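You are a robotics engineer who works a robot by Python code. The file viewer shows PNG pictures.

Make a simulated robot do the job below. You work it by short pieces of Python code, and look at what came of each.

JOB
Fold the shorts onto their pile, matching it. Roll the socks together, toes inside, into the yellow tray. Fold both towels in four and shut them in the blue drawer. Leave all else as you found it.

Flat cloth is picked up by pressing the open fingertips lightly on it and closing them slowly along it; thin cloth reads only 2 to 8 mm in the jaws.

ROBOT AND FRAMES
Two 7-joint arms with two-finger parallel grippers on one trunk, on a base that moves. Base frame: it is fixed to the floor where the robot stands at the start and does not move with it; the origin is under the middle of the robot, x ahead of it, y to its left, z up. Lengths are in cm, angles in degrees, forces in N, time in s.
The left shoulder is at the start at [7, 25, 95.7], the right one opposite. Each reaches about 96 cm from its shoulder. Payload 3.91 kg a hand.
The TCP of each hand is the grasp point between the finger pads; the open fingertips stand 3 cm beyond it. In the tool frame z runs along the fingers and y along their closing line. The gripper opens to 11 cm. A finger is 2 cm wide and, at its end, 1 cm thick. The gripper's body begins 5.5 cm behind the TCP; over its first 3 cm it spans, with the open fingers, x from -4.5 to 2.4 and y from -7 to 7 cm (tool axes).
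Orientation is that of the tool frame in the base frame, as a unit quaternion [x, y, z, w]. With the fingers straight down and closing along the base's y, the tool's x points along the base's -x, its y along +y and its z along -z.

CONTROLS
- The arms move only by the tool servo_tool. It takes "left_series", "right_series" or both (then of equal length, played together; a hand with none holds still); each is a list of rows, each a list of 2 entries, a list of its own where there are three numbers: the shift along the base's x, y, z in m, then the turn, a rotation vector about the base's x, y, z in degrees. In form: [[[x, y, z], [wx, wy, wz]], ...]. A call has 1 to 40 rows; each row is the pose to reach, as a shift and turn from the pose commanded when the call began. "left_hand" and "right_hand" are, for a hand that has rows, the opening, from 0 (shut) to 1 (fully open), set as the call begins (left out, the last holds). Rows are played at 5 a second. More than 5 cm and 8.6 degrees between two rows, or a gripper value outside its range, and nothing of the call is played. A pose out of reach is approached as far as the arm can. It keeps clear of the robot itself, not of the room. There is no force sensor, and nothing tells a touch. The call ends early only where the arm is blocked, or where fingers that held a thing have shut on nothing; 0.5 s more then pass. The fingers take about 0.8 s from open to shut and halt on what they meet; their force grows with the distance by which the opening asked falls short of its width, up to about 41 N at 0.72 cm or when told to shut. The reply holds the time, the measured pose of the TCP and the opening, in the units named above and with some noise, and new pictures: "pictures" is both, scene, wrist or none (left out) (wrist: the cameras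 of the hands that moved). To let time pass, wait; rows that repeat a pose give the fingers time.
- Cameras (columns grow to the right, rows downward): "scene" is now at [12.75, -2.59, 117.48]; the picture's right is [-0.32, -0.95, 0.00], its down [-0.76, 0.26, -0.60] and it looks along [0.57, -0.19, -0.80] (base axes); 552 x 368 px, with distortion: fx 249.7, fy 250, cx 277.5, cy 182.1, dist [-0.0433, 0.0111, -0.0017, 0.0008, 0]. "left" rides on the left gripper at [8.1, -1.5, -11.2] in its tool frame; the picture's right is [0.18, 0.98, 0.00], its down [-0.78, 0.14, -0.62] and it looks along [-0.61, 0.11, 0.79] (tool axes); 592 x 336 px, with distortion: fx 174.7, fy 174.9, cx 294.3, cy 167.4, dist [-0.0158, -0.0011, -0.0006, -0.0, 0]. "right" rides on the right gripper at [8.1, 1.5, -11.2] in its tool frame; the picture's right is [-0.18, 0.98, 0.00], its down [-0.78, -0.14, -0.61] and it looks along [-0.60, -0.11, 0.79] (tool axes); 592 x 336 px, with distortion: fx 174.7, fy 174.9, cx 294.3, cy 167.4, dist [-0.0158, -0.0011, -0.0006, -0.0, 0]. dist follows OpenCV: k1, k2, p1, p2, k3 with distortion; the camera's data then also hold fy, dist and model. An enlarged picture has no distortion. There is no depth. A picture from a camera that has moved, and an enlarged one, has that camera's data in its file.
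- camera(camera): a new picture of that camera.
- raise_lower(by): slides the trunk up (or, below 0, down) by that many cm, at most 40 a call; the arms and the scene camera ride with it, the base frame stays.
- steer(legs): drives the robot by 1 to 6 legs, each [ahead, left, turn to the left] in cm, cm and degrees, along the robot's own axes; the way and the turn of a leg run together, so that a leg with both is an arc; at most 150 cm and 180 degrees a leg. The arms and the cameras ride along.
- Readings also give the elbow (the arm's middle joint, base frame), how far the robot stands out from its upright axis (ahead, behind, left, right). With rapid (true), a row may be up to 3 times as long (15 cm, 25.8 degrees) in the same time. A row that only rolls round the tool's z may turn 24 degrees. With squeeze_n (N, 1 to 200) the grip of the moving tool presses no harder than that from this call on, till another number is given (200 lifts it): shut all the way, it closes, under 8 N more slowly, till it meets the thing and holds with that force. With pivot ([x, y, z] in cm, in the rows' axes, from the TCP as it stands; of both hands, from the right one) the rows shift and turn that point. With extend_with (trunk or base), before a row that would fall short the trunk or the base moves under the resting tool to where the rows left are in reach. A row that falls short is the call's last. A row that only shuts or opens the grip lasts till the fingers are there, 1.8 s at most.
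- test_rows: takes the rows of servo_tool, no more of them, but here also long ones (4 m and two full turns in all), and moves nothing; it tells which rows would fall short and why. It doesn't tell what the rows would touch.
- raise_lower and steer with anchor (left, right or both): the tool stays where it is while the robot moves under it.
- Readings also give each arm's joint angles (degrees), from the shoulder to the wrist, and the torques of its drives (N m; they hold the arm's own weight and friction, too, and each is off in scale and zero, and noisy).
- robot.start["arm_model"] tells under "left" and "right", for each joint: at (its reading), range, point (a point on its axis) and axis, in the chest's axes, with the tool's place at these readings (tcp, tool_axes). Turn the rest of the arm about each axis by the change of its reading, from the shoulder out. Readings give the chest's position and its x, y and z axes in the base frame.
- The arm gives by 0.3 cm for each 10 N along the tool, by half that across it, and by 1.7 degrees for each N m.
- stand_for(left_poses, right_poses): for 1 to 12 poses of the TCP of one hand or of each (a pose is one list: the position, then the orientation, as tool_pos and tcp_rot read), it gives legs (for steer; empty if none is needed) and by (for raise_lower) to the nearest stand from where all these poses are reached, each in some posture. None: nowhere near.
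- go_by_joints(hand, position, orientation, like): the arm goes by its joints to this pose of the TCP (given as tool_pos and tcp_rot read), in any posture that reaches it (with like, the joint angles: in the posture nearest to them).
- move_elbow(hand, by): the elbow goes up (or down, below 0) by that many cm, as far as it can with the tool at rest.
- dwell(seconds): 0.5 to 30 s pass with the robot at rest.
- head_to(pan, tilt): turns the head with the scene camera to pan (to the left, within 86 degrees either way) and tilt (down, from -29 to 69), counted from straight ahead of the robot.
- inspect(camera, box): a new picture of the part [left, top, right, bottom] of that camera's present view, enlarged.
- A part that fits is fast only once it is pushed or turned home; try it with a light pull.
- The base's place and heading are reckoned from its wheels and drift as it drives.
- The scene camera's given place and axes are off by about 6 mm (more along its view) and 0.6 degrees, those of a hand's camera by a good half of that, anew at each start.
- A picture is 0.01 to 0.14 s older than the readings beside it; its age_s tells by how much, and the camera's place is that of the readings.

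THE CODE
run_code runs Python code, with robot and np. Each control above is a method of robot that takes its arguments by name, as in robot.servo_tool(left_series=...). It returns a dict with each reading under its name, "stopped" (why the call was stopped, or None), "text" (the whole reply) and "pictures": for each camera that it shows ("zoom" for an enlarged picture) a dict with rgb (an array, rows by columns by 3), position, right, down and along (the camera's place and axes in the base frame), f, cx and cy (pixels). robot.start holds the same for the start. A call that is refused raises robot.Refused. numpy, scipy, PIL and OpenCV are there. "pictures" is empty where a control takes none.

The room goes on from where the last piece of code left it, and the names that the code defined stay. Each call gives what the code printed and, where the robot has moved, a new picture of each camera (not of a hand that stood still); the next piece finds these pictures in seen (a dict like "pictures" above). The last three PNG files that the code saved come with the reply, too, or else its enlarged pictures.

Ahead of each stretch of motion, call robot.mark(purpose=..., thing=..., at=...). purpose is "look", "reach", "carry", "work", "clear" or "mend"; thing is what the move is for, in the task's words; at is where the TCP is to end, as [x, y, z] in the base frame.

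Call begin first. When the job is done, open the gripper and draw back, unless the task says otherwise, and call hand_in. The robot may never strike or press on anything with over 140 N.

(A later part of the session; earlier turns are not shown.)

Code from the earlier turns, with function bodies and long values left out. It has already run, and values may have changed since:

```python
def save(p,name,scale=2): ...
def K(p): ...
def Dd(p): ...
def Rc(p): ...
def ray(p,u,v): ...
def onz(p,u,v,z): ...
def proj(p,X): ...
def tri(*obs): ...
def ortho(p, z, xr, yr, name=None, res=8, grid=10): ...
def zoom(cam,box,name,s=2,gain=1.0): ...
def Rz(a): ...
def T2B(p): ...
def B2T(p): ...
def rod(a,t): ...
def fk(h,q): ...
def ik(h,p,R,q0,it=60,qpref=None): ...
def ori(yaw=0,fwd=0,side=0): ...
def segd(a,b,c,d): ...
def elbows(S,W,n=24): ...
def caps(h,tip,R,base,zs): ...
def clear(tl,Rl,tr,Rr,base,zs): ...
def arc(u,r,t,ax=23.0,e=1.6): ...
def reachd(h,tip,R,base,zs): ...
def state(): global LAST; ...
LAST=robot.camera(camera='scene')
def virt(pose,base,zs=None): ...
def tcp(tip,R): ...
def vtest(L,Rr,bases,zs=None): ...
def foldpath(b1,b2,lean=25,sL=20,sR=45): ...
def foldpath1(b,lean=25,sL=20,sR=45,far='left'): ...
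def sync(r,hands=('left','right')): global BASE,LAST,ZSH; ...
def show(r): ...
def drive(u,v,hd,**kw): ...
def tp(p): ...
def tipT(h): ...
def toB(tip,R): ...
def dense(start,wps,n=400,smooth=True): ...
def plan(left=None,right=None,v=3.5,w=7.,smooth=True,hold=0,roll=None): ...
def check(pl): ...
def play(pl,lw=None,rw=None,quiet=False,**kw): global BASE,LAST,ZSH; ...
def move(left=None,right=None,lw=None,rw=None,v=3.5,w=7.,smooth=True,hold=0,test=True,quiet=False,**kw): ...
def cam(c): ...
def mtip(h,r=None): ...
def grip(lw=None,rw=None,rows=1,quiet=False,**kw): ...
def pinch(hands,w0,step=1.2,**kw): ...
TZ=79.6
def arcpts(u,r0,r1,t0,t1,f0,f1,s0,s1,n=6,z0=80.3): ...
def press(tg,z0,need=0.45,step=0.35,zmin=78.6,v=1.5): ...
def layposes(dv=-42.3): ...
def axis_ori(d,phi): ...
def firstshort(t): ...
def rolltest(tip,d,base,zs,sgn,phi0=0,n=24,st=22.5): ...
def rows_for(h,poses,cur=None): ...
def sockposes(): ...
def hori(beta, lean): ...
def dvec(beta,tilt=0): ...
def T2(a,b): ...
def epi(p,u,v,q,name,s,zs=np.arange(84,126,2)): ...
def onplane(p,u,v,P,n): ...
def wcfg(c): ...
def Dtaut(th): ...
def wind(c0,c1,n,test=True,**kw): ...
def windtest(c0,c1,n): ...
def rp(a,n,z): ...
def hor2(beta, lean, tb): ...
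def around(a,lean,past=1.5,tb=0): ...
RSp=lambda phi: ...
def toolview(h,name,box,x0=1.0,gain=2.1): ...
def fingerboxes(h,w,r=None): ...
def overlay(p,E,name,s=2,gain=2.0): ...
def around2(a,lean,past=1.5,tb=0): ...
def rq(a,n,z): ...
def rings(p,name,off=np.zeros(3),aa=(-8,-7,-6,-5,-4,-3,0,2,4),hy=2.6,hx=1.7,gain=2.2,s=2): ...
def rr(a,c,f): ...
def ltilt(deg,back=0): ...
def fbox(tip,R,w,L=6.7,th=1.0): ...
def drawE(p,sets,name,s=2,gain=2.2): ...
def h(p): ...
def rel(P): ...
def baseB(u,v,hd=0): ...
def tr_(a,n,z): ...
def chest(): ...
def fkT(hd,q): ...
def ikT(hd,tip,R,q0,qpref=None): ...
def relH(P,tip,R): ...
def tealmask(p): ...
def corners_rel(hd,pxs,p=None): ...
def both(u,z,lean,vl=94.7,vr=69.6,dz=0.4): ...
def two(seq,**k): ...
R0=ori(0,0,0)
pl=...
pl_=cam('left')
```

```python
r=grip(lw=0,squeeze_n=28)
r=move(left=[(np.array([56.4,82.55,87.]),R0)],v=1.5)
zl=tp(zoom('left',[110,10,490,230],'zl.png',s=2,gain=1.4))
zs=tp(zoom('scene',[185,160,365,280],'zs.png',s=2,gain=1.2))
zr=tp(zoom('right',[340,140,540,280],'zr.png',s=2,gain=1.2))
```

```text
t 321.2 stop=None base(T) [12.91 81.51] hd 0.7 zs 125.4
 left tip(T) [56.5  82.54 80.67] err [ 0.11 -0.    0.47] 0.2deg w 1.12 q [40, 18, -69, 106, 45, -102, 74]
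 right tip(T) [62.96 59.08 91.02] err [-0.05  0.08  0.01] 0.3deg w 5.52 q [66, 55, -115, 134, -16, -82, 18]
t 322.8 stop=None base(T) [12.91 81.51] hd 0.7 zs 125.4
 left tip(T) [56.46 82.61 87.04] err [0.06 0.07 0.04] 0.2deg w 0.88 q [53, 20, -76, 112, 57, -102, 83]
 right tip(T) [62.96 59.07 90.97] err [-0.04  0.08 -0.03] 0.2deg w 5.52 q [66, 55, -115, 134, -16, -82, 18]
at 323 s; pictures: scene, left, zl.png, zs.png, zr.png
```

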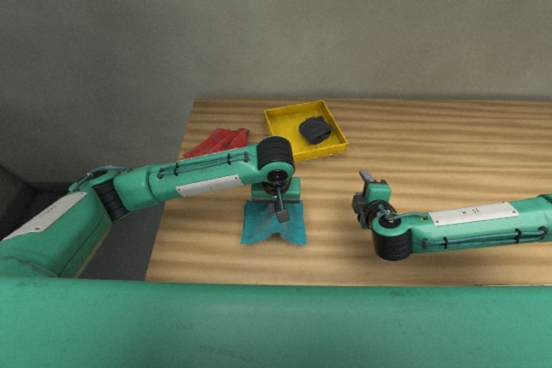

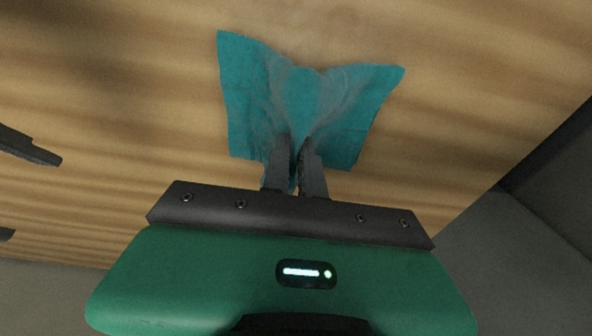

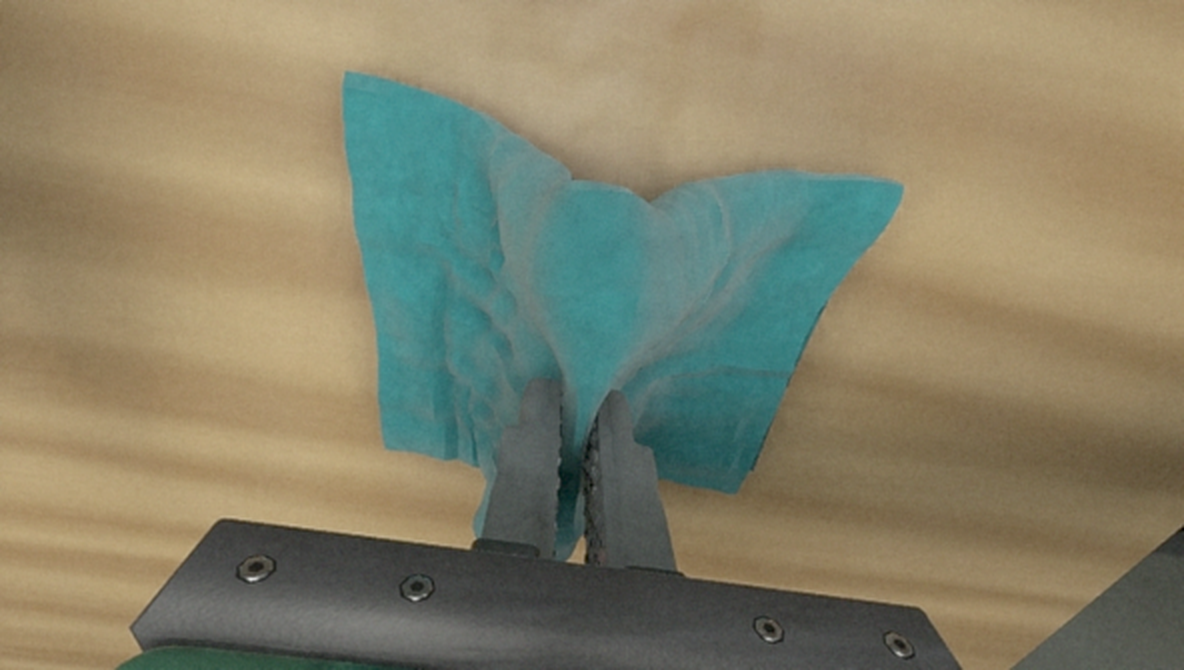

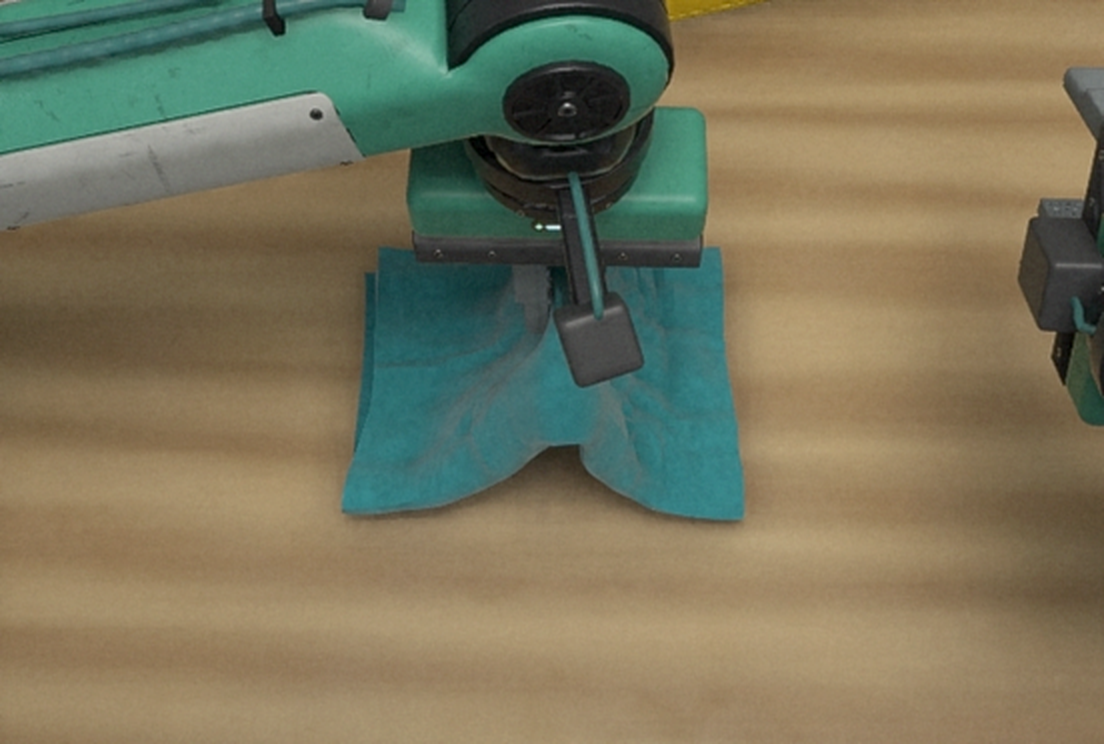

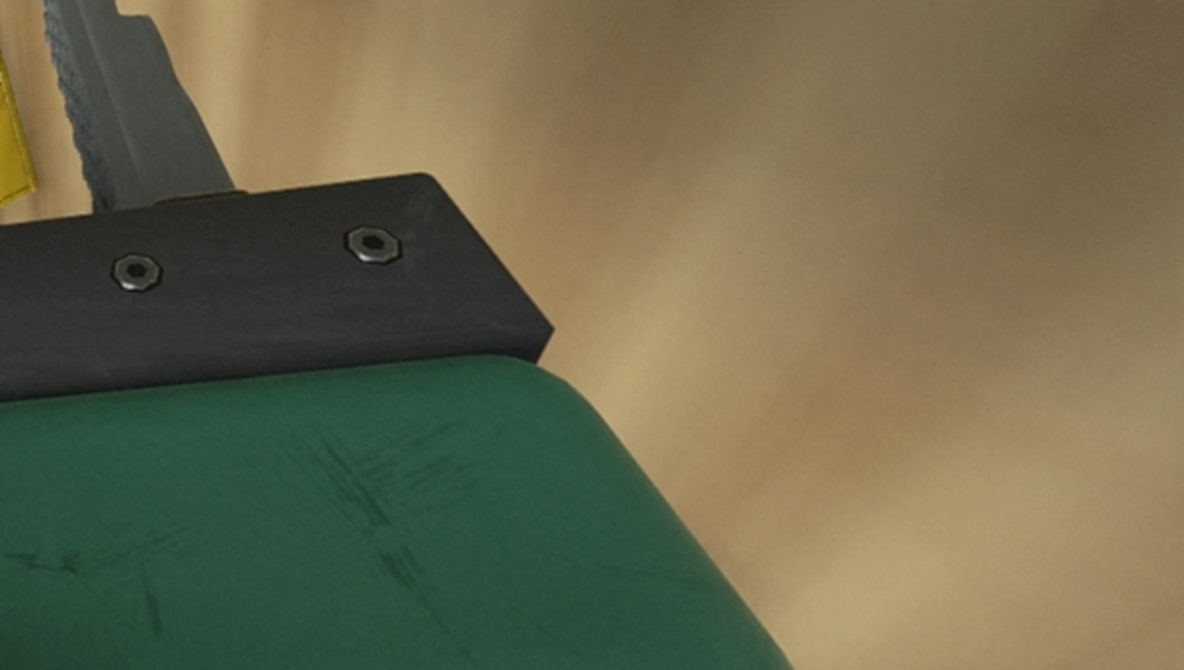

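```python
robot.mark(purpose='carry',thing='teal towel to the blue drawer',at=list(T2B(np.array([24,-25,70.]))))
r=move(left=[(np.array([56.4,82.55,94.]),R0),(np.array([57,84,99.]),R0),(np.array([59,89,102.]),R0)],v=2.2)
zl=tp(zoom('left',[190,40,410,200],'zl.png',s=2,gain=1.4))
zs=tp(zoom('scene',[185,110,335,230],'zs.png',s=2,gain=1.2))
```

```text
t 325.4 stop=None base(T) [12.91 81.51] hd 0.7 zs 125.4
 left tip(T) [ 59.08  89.04 102.06] err [0.1  0.04 0.06] 0.4deg w 0.88 q [75, 30, -76, 118, 82, -102, 85]
 right tip(T) [62.98 59.07 90.97] err [-0.03  0.07 -0.04] 0.3deg w 5.52 q [66, 55, -115, 134, -16, -82, 18]
at 326 s; pictures: scene, left, zl.png, zs.png
```

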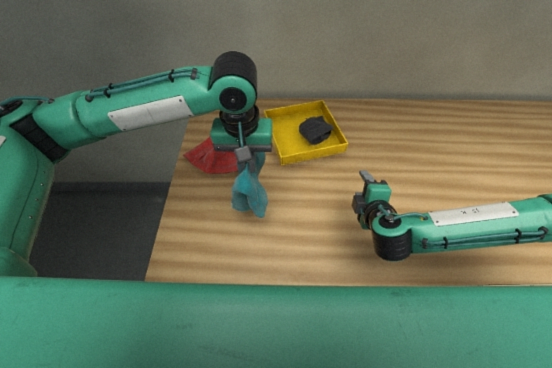

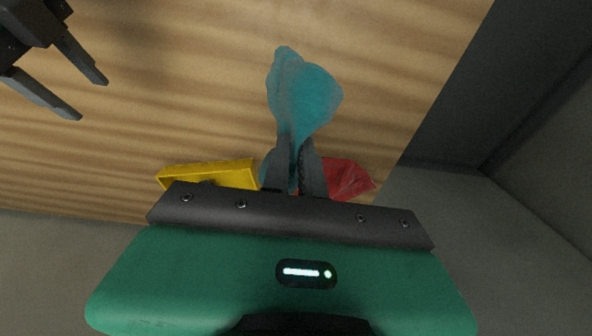

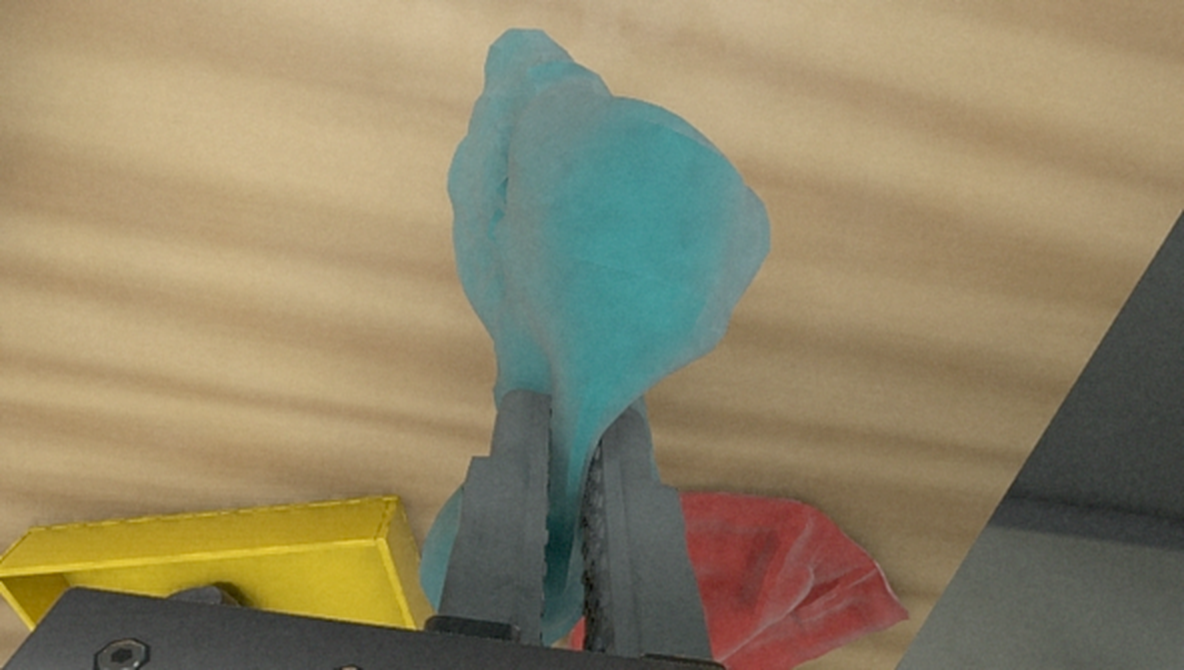

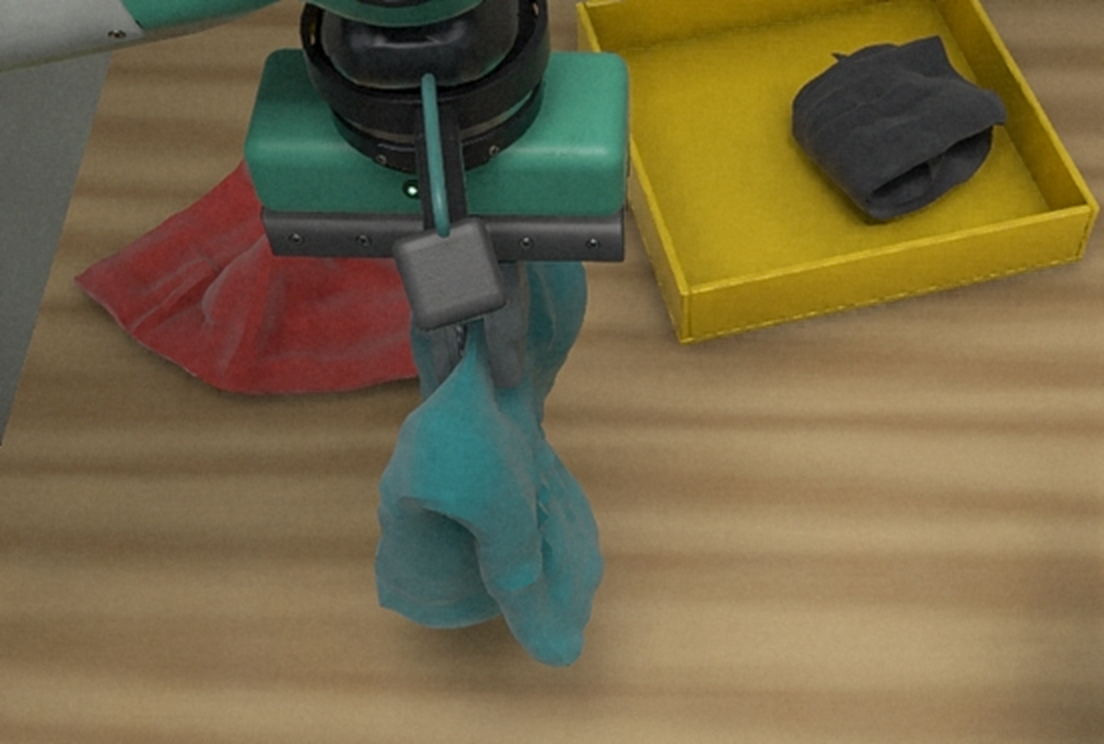

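```python
r=drive(-20,-20,0)
ps=cam('scene'); save(ps,'s.png')
print(tipT('left')[0],tipT('right')[0])
```

```text
t 333.2 stop=None base(T) [-22.44 -20.31] hd -0.8 zs 125.4
 left tip(T) [ 23.98 -14.   102.  ] err [0. 0. 0.] 0.0deg w 0.88 q [75, 30, -76, 118, 82, -102, 85]
 right tip(T) [ 26.93 -44.07  90.95] err [0. 0. 0.] 0.0deg w 5.52 q [66, 55, -115, 134, -16, -82, 18]
[ 23.98 -14.   102.  ] [ 26.93 -44.07  90.95]
at 333 s; pictures: scene, right, left, s.png
```

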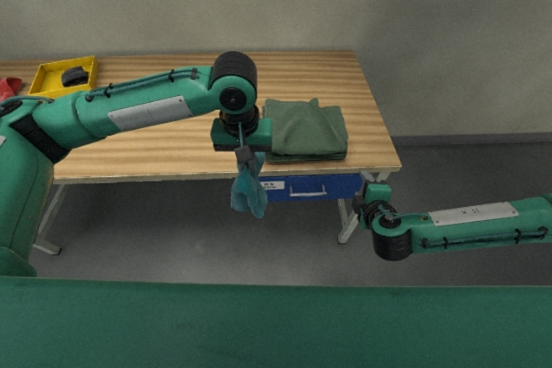

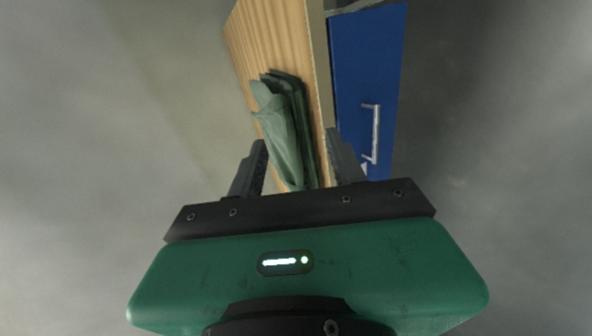

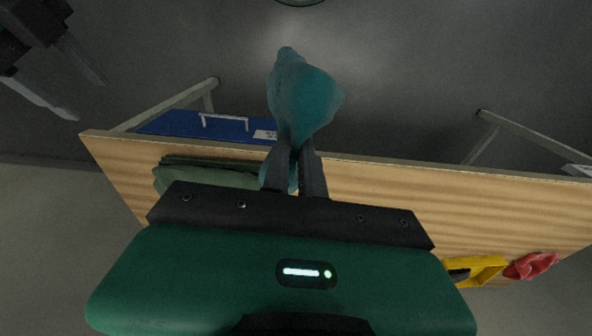

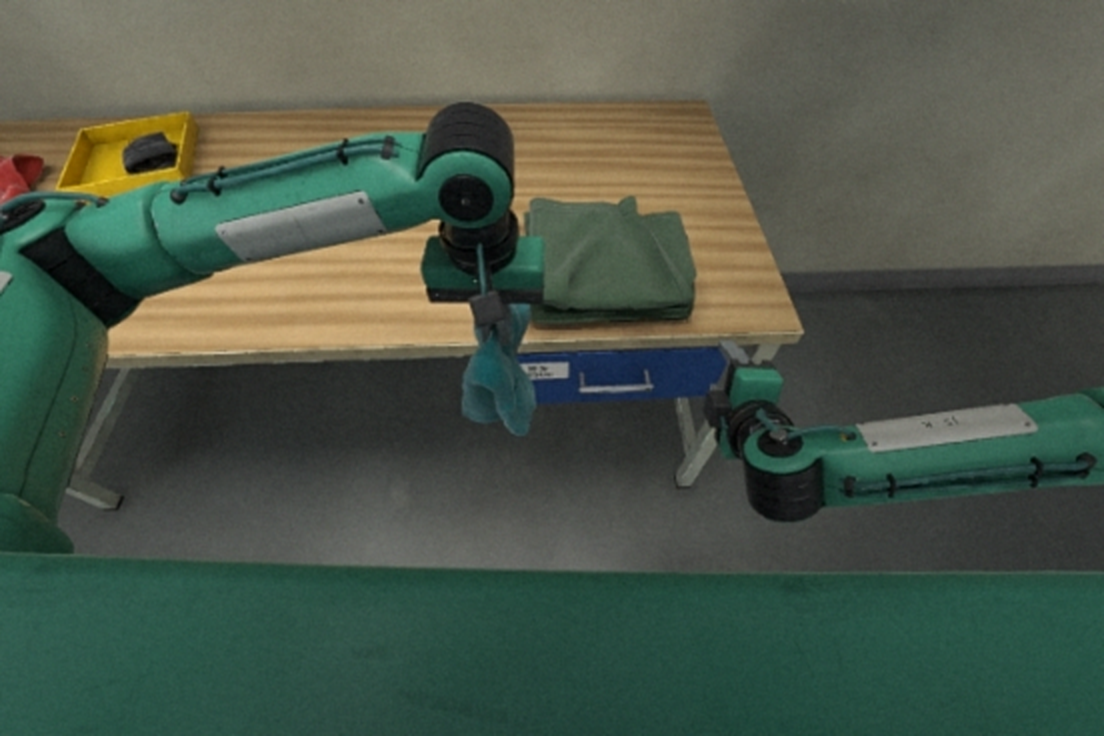

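```python
zs=tp(zoom('scene',[250,150,410,230],'zs.png',s=2,gain=1.5))
zr=tp(zoom('right',[290,0,460,200],'zr.png',s=2,gain=1.5))
zl=tp(zoom('left',[70,80,290,180],'zl.png',s=2,gain=1.8))
```

```text
at 336 s; pictures: zs.png, zr.png, zl.png
```

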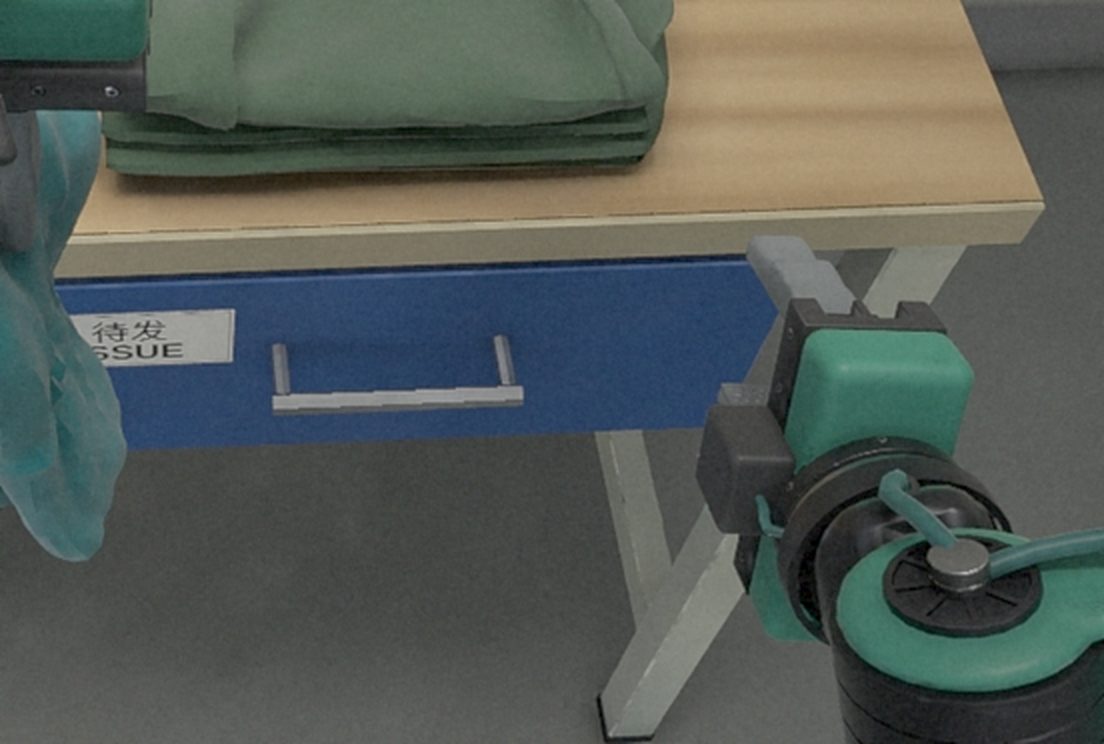

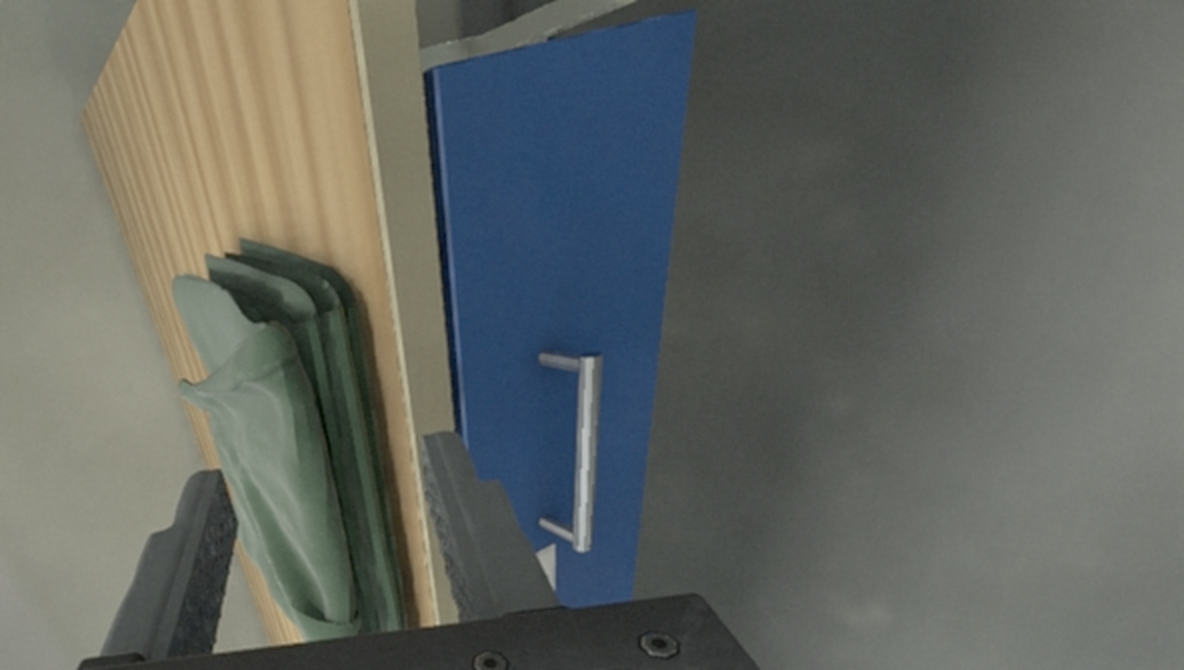

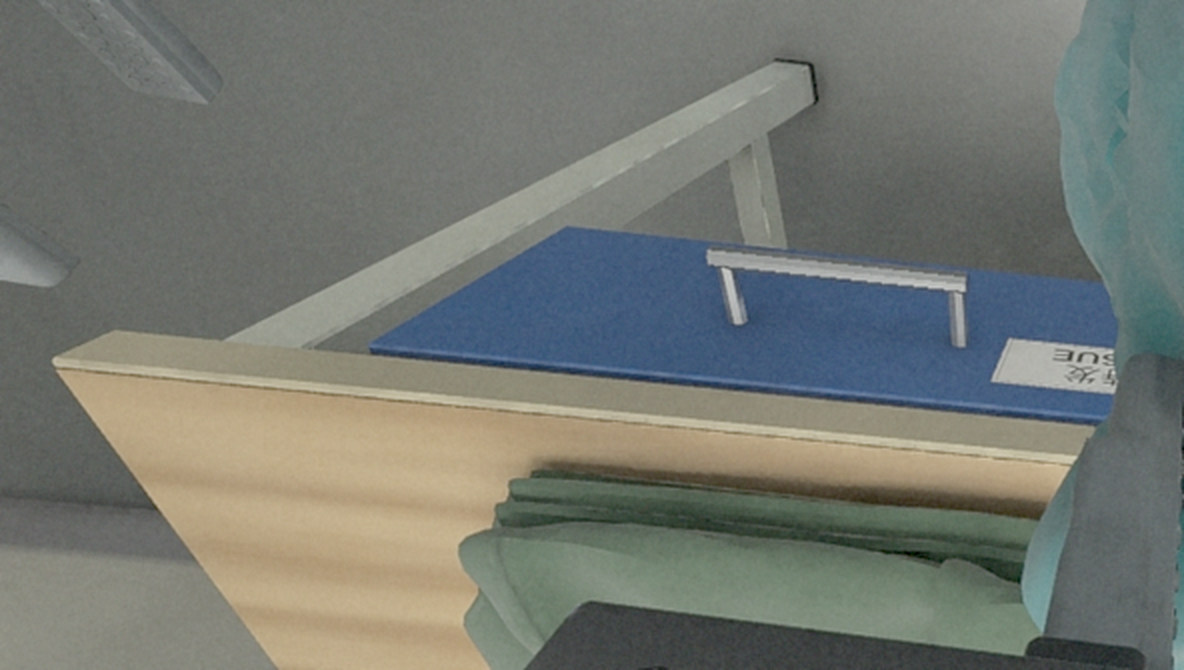

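```python
H={}
for name,obs in {'barR':[(zs,523,395),(zr,591,357),(zl,707,257)],'barL':[(zs,273,403),(zr,582,548),(zl,967,283)],'postR':[(zs,500,340),(zr,541,359),(zl,739,320)],'postL':[(zs,279,348),(zr,541,522),(zl,959,343)],
                 'frontTR':[(zr,432,70),(zl,372,351)],'frontBR':[(zr,695,12),(zl,567,226)],'tabR':[(zs,1044,203),(zl,53,365)]}.items():
    o=tri(*[(p,*h((a,b))) for p,a,b in obs]); print(name,o); H[name]=o[0]
print('edge',[onz(zs,*h(p),TZ) for p in [(1044,203),(70,236)]],[onz(ps,*h(p),TZ) for p in [(801,332),(110,359)]])
print('edge r',[onz(zr,*h(p),TZ) for p in [(350,5),(437,620)]],'edge l',[onz(zl,*h(p),TZ) for p in [(53,365),(1075,463)]])
```

```text
barR (array([ 37.2 , -39.09,  68.71]), [0.28, 0.21, 0.36])
barL (array([ 36.76, -25.54,  68.69]), [0.36, 0.23, 0.34])
postR (array([ 40.92, -38.24,  68.55]), [0.39, 0.12, 0.3])
postL (array([ 40.38, -26.03,  68.76]), [0.4, 0.11, 0.36])
frontTR (array([ 42.33, -53.6 ,  74.67]), [0.07, 0.07])
frontBR (array([ 42.03, -53.61,  57.02]), [0.1, 0.1])
tabR (array([ 42.55, -64.9 ,  78.32]), [0.4, 0.4])
edge [array([ 41.08, -63.89,  79.6 ]), array([ 39.9 , -15.66,  79.6 ])] [array([ 40.98, -63.37,  79.6 ]), array([37.4 , 53.53, 79.6 ])]
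edge r [array([ 40.73, -56.04,  79.6 ]), array([ 39.17, -23.15,  79.6 ])] edge l [array([ 42.12, -63.55,  79.6 ]), array([ 40.55, -17.92,  79.6 ])]
at 336 s; pictures: none, as the robot has not moved
```

```python
ad=np.radians(1.7); eD=np.array([np.cos(ad),np.sin(ad),0]); sD=np.array([-np.sin(ad),np.cos(ad),0])
RH=Rz(1.7)*ori(90,72,0); zH=RH.as_matrix()[:,2]
bar=np.array([36.8,-32.3,68.7])
pre=bar-4.0*zH; gr=bar+1.8*zH
sq=[(np.array([28,-37,79.]),Rz(1)*ori(90,68,0)),(pre,RH)]
print(check(plan(right=sq+[(gr,RH),(gr-27*eD,RH),(gr-33*eD,RH)],v=4.8,w=8)))
robot.mark(purpose='reach',thing='blue drawer handle',at=list(T2B(gr-3*zH)))
r=move(right=sq,v=3.5,rw=4.5)
zr=tp(zoom('right',[200,40,420,200],'zr.png',s=2,gain=1.5))
zs=tp(zoom('scene',[250,150,410,240],'zs.png',s=2,gain=1.5))
```

```text
every row is in reach
t 338.8 stop=None base(T) [-22.44 -20.31] hd -0.8 zs 125.4
 left tip(T) [ 23.96 -13.93 102.02] err [-0.02  0.08  0.02] 0.2deg w 0.88 q [75, 30, -76, 118, 82, -102, 85]
 right tip(T) [ 32.97 -32.43  69.95] err [-0.02 -0.02  0.03] 0.4deg w 4.52 q [48, 26, -116, 90, -35, -77, 34]
at 339 s; pictures: scene, right, zr.png, zs.png
```

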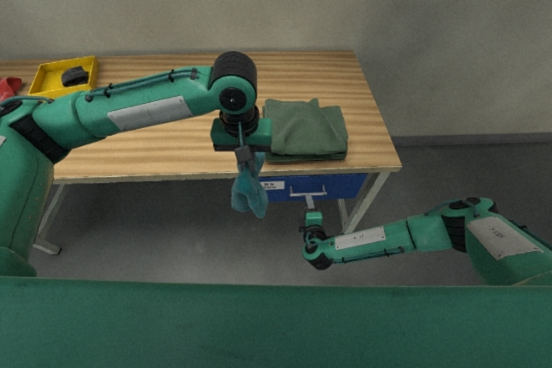

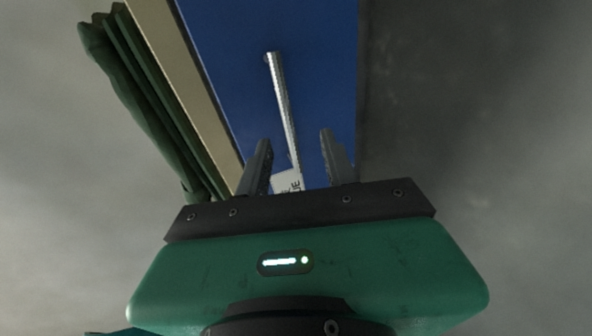

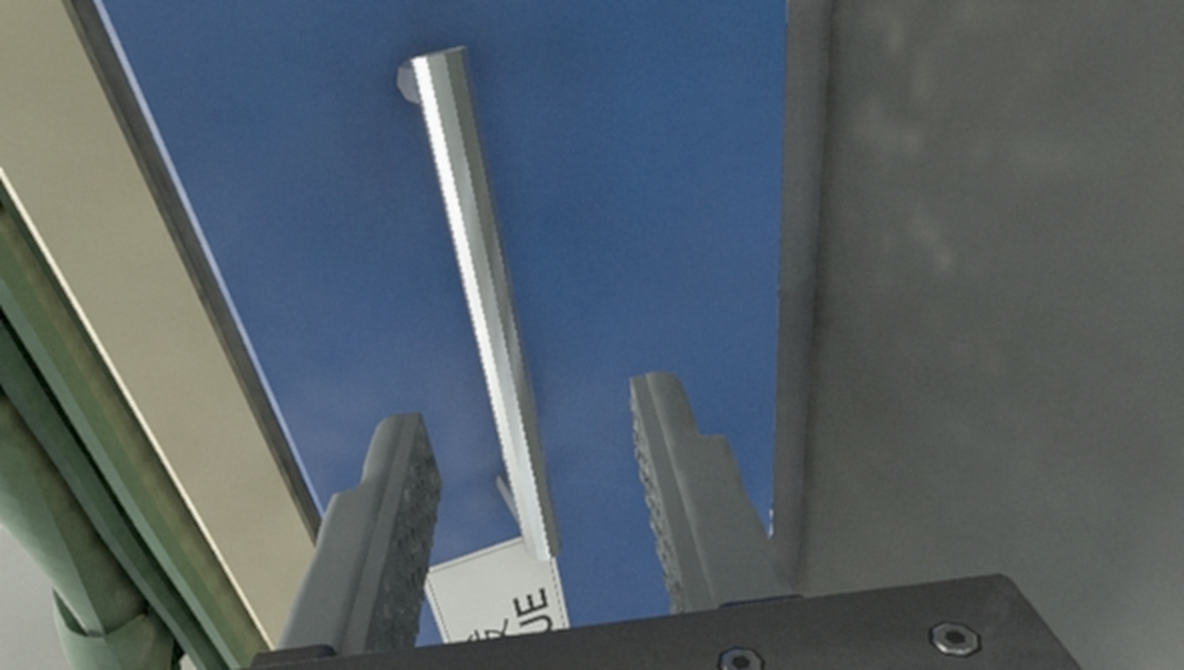

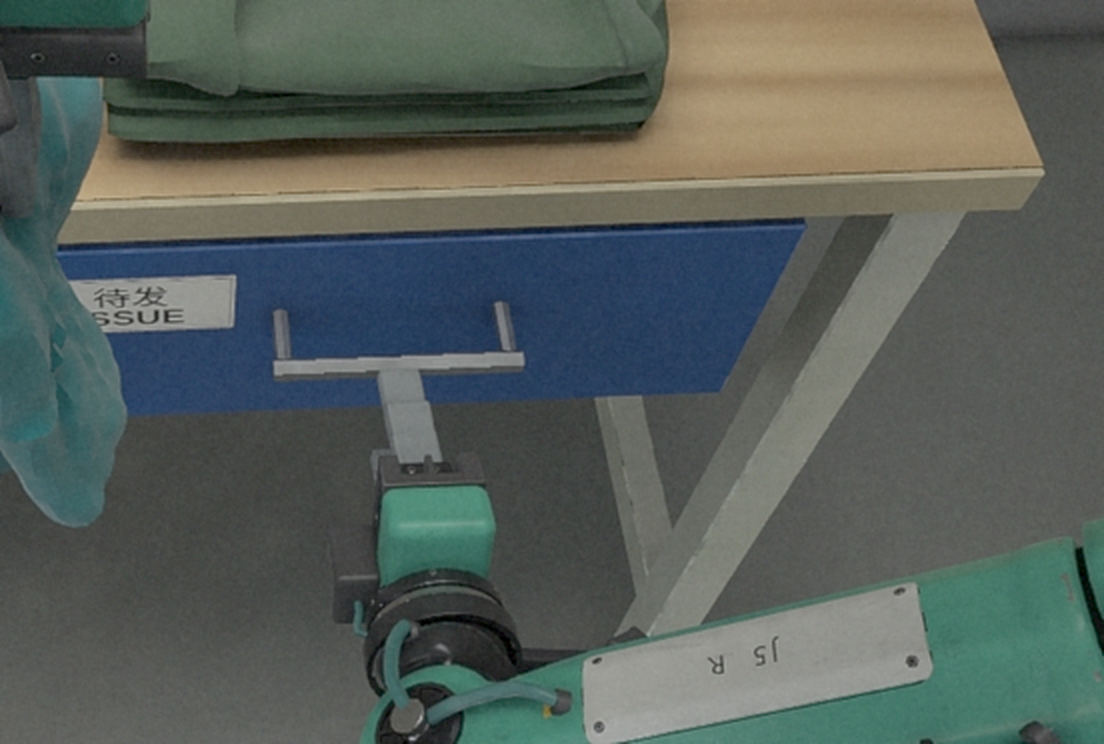

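```python
a1=tri((zr,*h((439,52))),(zs,*h((524,360)))); a2=tri((zr,*h((542,555))),(zs,*h((274,368)))); print(a1,a2)
from scipy.optimize import least_squares
def res(x):
    P=np.array([x-6.78*sD,x+6.78*sD]); return (proj(zr,P)-np.array([h((439,52)),h((542,555))])).ravel()
o=least_squares(res,bar); print(o.x,o.fun)
```

```text
(array([ 36.78, -39.33,  69.18]), [0.14, 0.14]) (array([ 36.37, -25.85,  69.32]), [0.03, 0.03])
[ 36.44 -32.69  69.28] [-0.46  0.1   0.72 -0.15]
at 339 s; pictures: none, as the robot has not moved
```

```python
bar=np.array([36.5,-32.6,69.25]); gr=bar+2.0*zH
r=move(right=[(gr,RH)],v=2.0)
r=grip(rw=0,squeeze_n=200)
robot.mark(purpose='work',thing='blue drawer: pull open',at=list(T2B(gr-26*eD-3*zH)))
r=move(right=[(gr-8*eD,RH)],v=1.2)
zs=tp(zoom('scene',[230,150,410,270],'zs.png',s=2,gain=1.5))
```

```text
t 340.1 stop=None base(T) [-22.44 -20.32] hd -0.8 zs 125.5
 left tip(T) [ 23.96 -13.93 102.03] err [-0.02  0.07  0.03] 0.0deg w 0.88 q [75, 30, -76, 118, 82, -102, 85]
 right tip(T) [ 38.44 -32.55  68.72] err [ 0.04 -0.01  0.1 ] 0.4deg w 4.52 q [50, 23, -116, 81, -33, -70, 37]
t 340.8 stop=None base(T) [-22.44 -20.32] hd -0.8 zs 125.5
 left tip(T) [ 23.95 -13.93 102.02] err [-0.03  0.07  0.02] 0.0deg w 0.88 q [75, 30, -76, 118, 82, -102, 85]
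 right tip(T) [ 38.48 -32.57  68.86] err [ 0.08 -0.03  0.21] 0.4deg w 1.16 q [50, 23, -116, 81, -34, -71, 37]
t 342.8 stop=None base(T) [-22.44 -20.32] hd -0.8 zs 125.4
 left tip(T) [ 23.96 -13.94 102.02] err [-0.02  0.07  0.02] 0.2deg w 0.88 q [75, 30, -76, 118, 82, -102, 85]
 right tip(T) [ 30.87 -32.9   68.91] err [ 0.46 -0.12  0.26] 0.5deg w 1.16 q [46, 26, -117, 90, -38, -79, 35]
at 343 s; pictures: scene, right, zs.png
```

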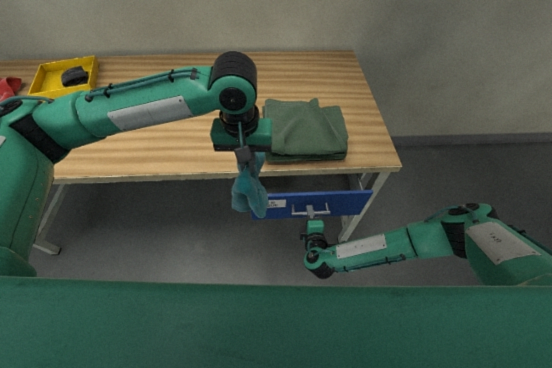

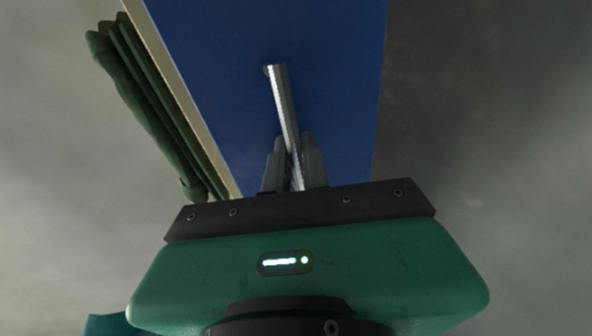

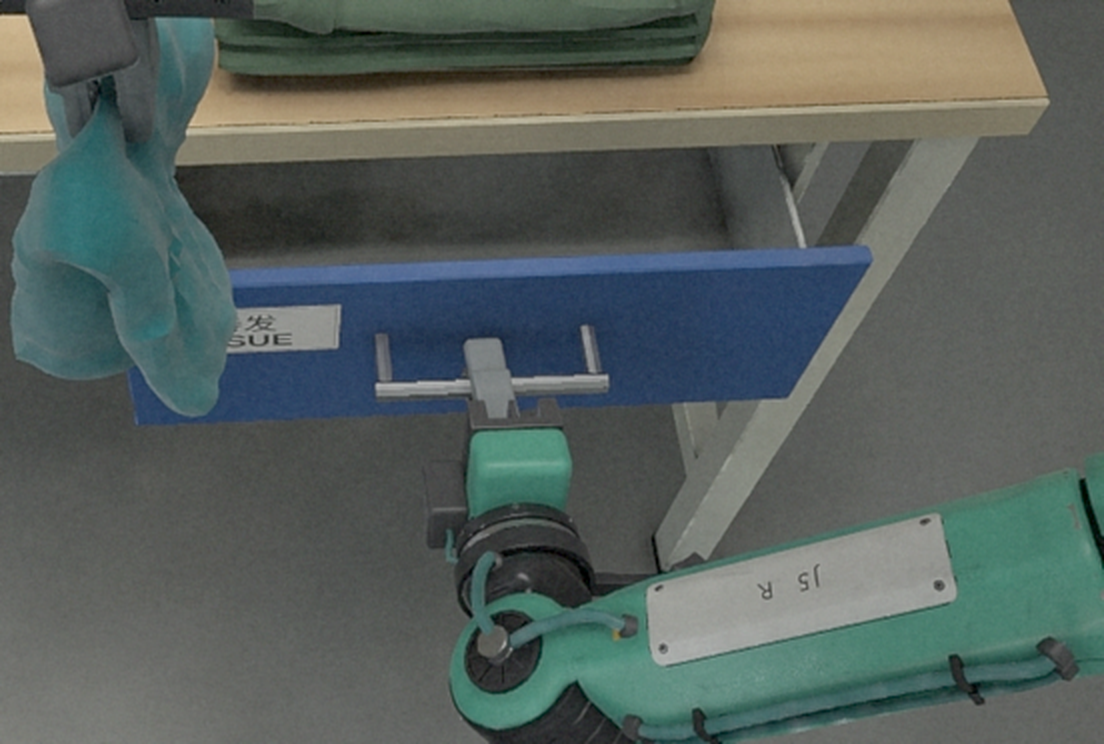

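```python
gr2=gr+np.array([0,-0.1,0.2])
for d in (19,23,27):
    r=move(right=[(gr2-d*eD,RH)],v=2.0,quiet=True)
    e=mtip('right')-(gr2-d*eD); print(d,np.round(e,2),LAST['right_gripper_width'],r['stopped'])
    if e[0]>0.9 or r['stopped']: break
ps=cam('scene'); save(ps,'s.png')
zs=tp(zoom('scene',[210,150,410,290],'zs.png',s=2,gain=1.6))
```

```text
19 [ 0.47 -0.14  0.18] 1.16 None
23 [ 0.46 -0.18  0.2 ] 1.16 None
27 [ 0.5  -0.22  0.25] 1.16 None
at 347 s; pictures: scene, right, s.png, zs.png
```

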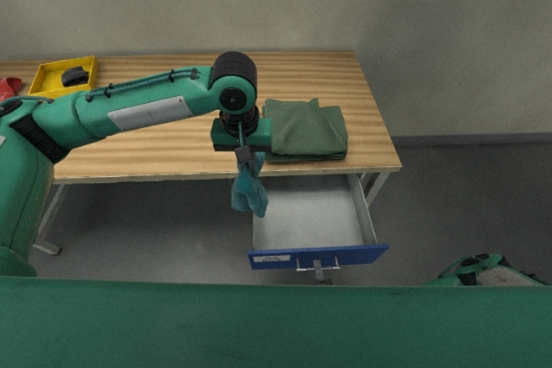

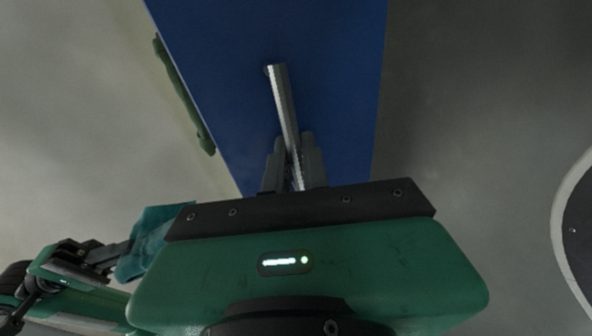

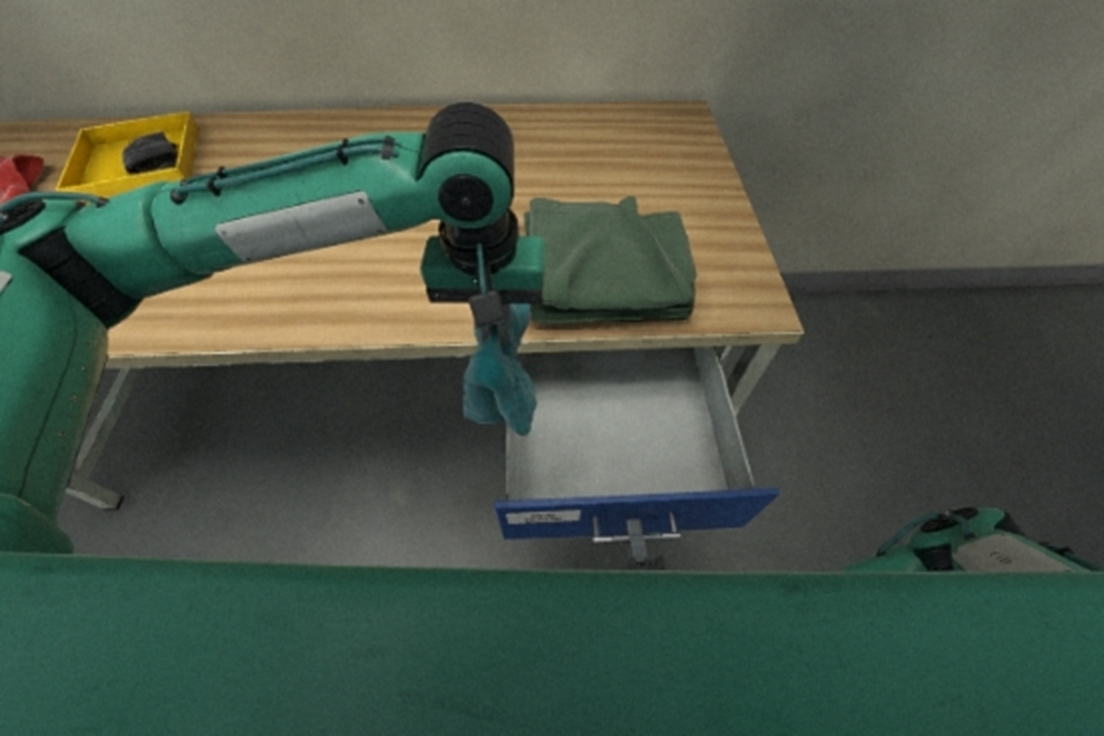

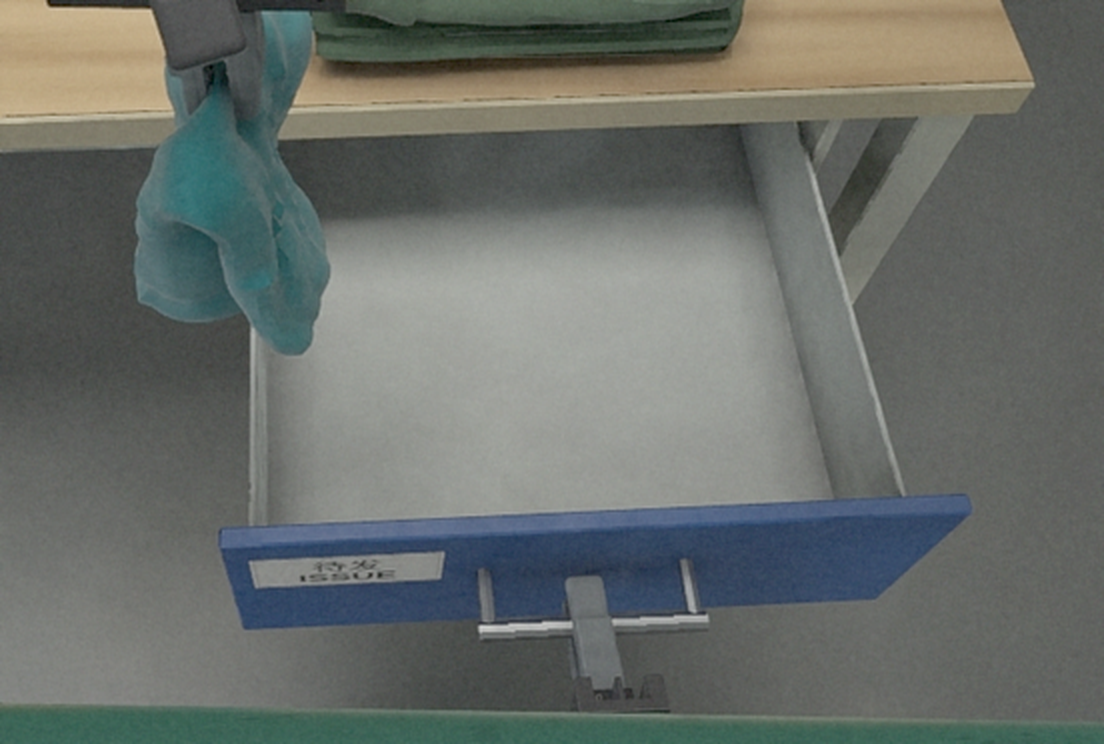

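```python
zl=tp(zoom('left',[60,0,330,170],'zl.png',s=2,gain=1.7))
pl_=cam('left'); save(pl_,'l.png')
```

```text
at 347 s; pictures: zl.png, l.png
```

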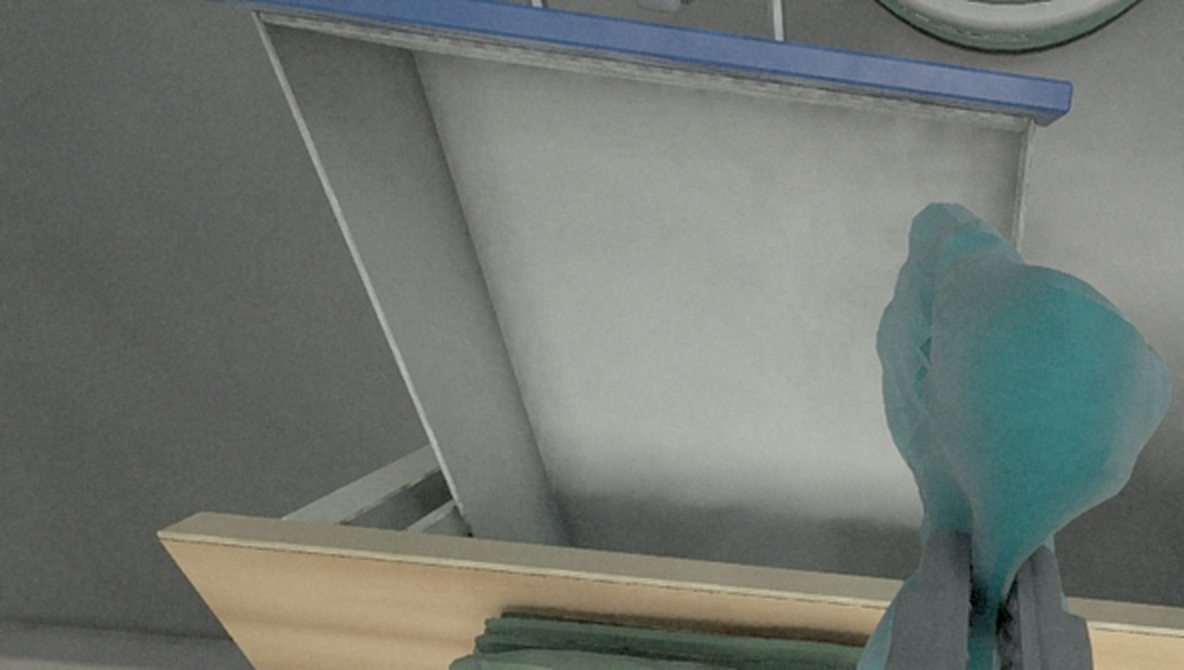

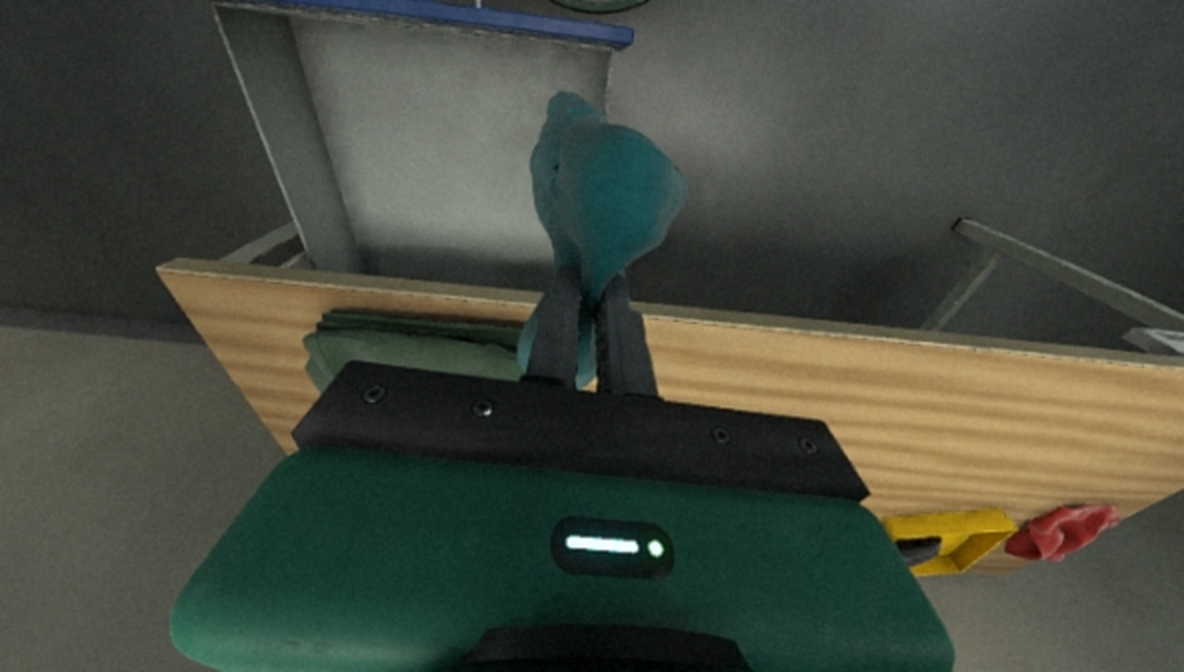

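```python
o=tri((zs,*h((221,548))),(zl,*h((1072,84)))); print('panel top-left front',o)
zt_=o[0][2]
print('panel top corners',[np.round(onz(zs,*h(p),75.6),1) for p in [(221,548),(972,511),(219,529),(967,494)]])
# drawer frame: origin at panel front centre
Pf=(onz(zs,*h((221,548)),75.6)+onz(zs,*h((972,511)),75.6))/2; print(Pf)
def dc(P): d=P-Pf; return np.round([d@eD,d@sD,P[2]],1)
for nm,p,px,zz_ in [('Rtop s',zs,(904,494),None),('Rtop2 s',zs,(806,150),None),('Ltop s',zs,(250,524),None),('Ltop2 s',zs,(251,335),None),('Rtop l',zl,(254,12),None),('Rtop2 l',zl,(455,497),None),('Ltop l',zl,(1033,122),None)]:
    print(nm,[dc(onz(p,*h(px),z)) for z in (70,72,74)])
for nm,p,px in [('Rfloor s',zs,(835,497)),('Rfloor2 s',zs,(745,135)),('Lfloor s',zs,(267,524)),('Rfloor l',zl,(414,50)),('Rfloor2 l',zl,(570,542)),('Lfloor l',zl,(1021,130))]:
    print(nm,[dc(onz(p,*h(px),z)) for z in (57,59,61)])
```

```text
panel top-left front (array([ 12.73, -12.02,  76.03]), [0.37, 0.37])
panel top corners [array([ 12.9, -12.3,  75.6]), array([ 14.2, -54.1,  75.6]), array([ 13.9, -12.2,  75.6]), array([ 15.2, -54.1,  75.6])]
[ 13.56 -33.23  75.6 ]
Rtop s [array([  3.1, -19.8,  70. ]), array([  2.4, -18.9,  72. ]), array([  1.7, -18.1,  74. ])]
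Rtop2 s [array([ 28.5, -19.6,  70. ]), array([ 27.1, -18.8,  72. ]), array([ 25.8, -17.9,  74. ])]
Ltop s [array([ 3.1, 19.8, 70. ]), array([ 2.4, 19.6, 72. ]), array([ 1.8, 19.5, 74. ])]
Ltop2 s [array([15.7, 19.8, 70. ]), array([14.7, 19.7, 72. ]), array([13.7, 19.5, 74. ])]
Rtop l [array([  1.5, -19.8,  70. ]), array([  1.6, -18.2,  72. ]), array([  1.6, -16.6,  74. ])]
Rtop2 l [array([ 27.9, -19.6,  70. ]), array([ 26.8, -17.9,  72. ]), array([ 25.7, -16.3,  74. ])]
Ltop l [array([ 1.1, 20.3, 70. ]), array([ 1.2, 20.2, 72. ]), array([ 1.3, 20.1, 74. ])]
Rfloor s [array([  7.5, -20.5,  57. ]), array([  6.9, -19.7,  59. ]), array([  6.2, -19. ,  61. ])]
Rfloor2 s [array([ 38.9, -20.5,  57. ]), array([ 37.5, -19.7,  59. ]), array([ 36.2, -18.9,  61. ])]
Lfloor s [array([ 7.5, 19.7, 57. ]), array([ 6.8, 19.6, 59. ]), array([ 6.1, 19.4, 61. ])]
Rfloor l [array([  1.8, -20.8,  57. ]), array([  1.9, -19.5,  59. ]), array([  1.9, -18.2,  61. ])]
Rfloor2 l [array([ 38.6, -20.4,  57. ]), array([ 37.4, -19.1,  59. ]), array([ 36.2, -17.8,  61. ])]
Lfloor l [array([ 1.1, 20.2, 57. ]), array([ 1.2, 20.1, 59. ]), array([ 1.2, 20. , 61. ])]
at 347 s; pictures: none, as the robot has not moved
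```

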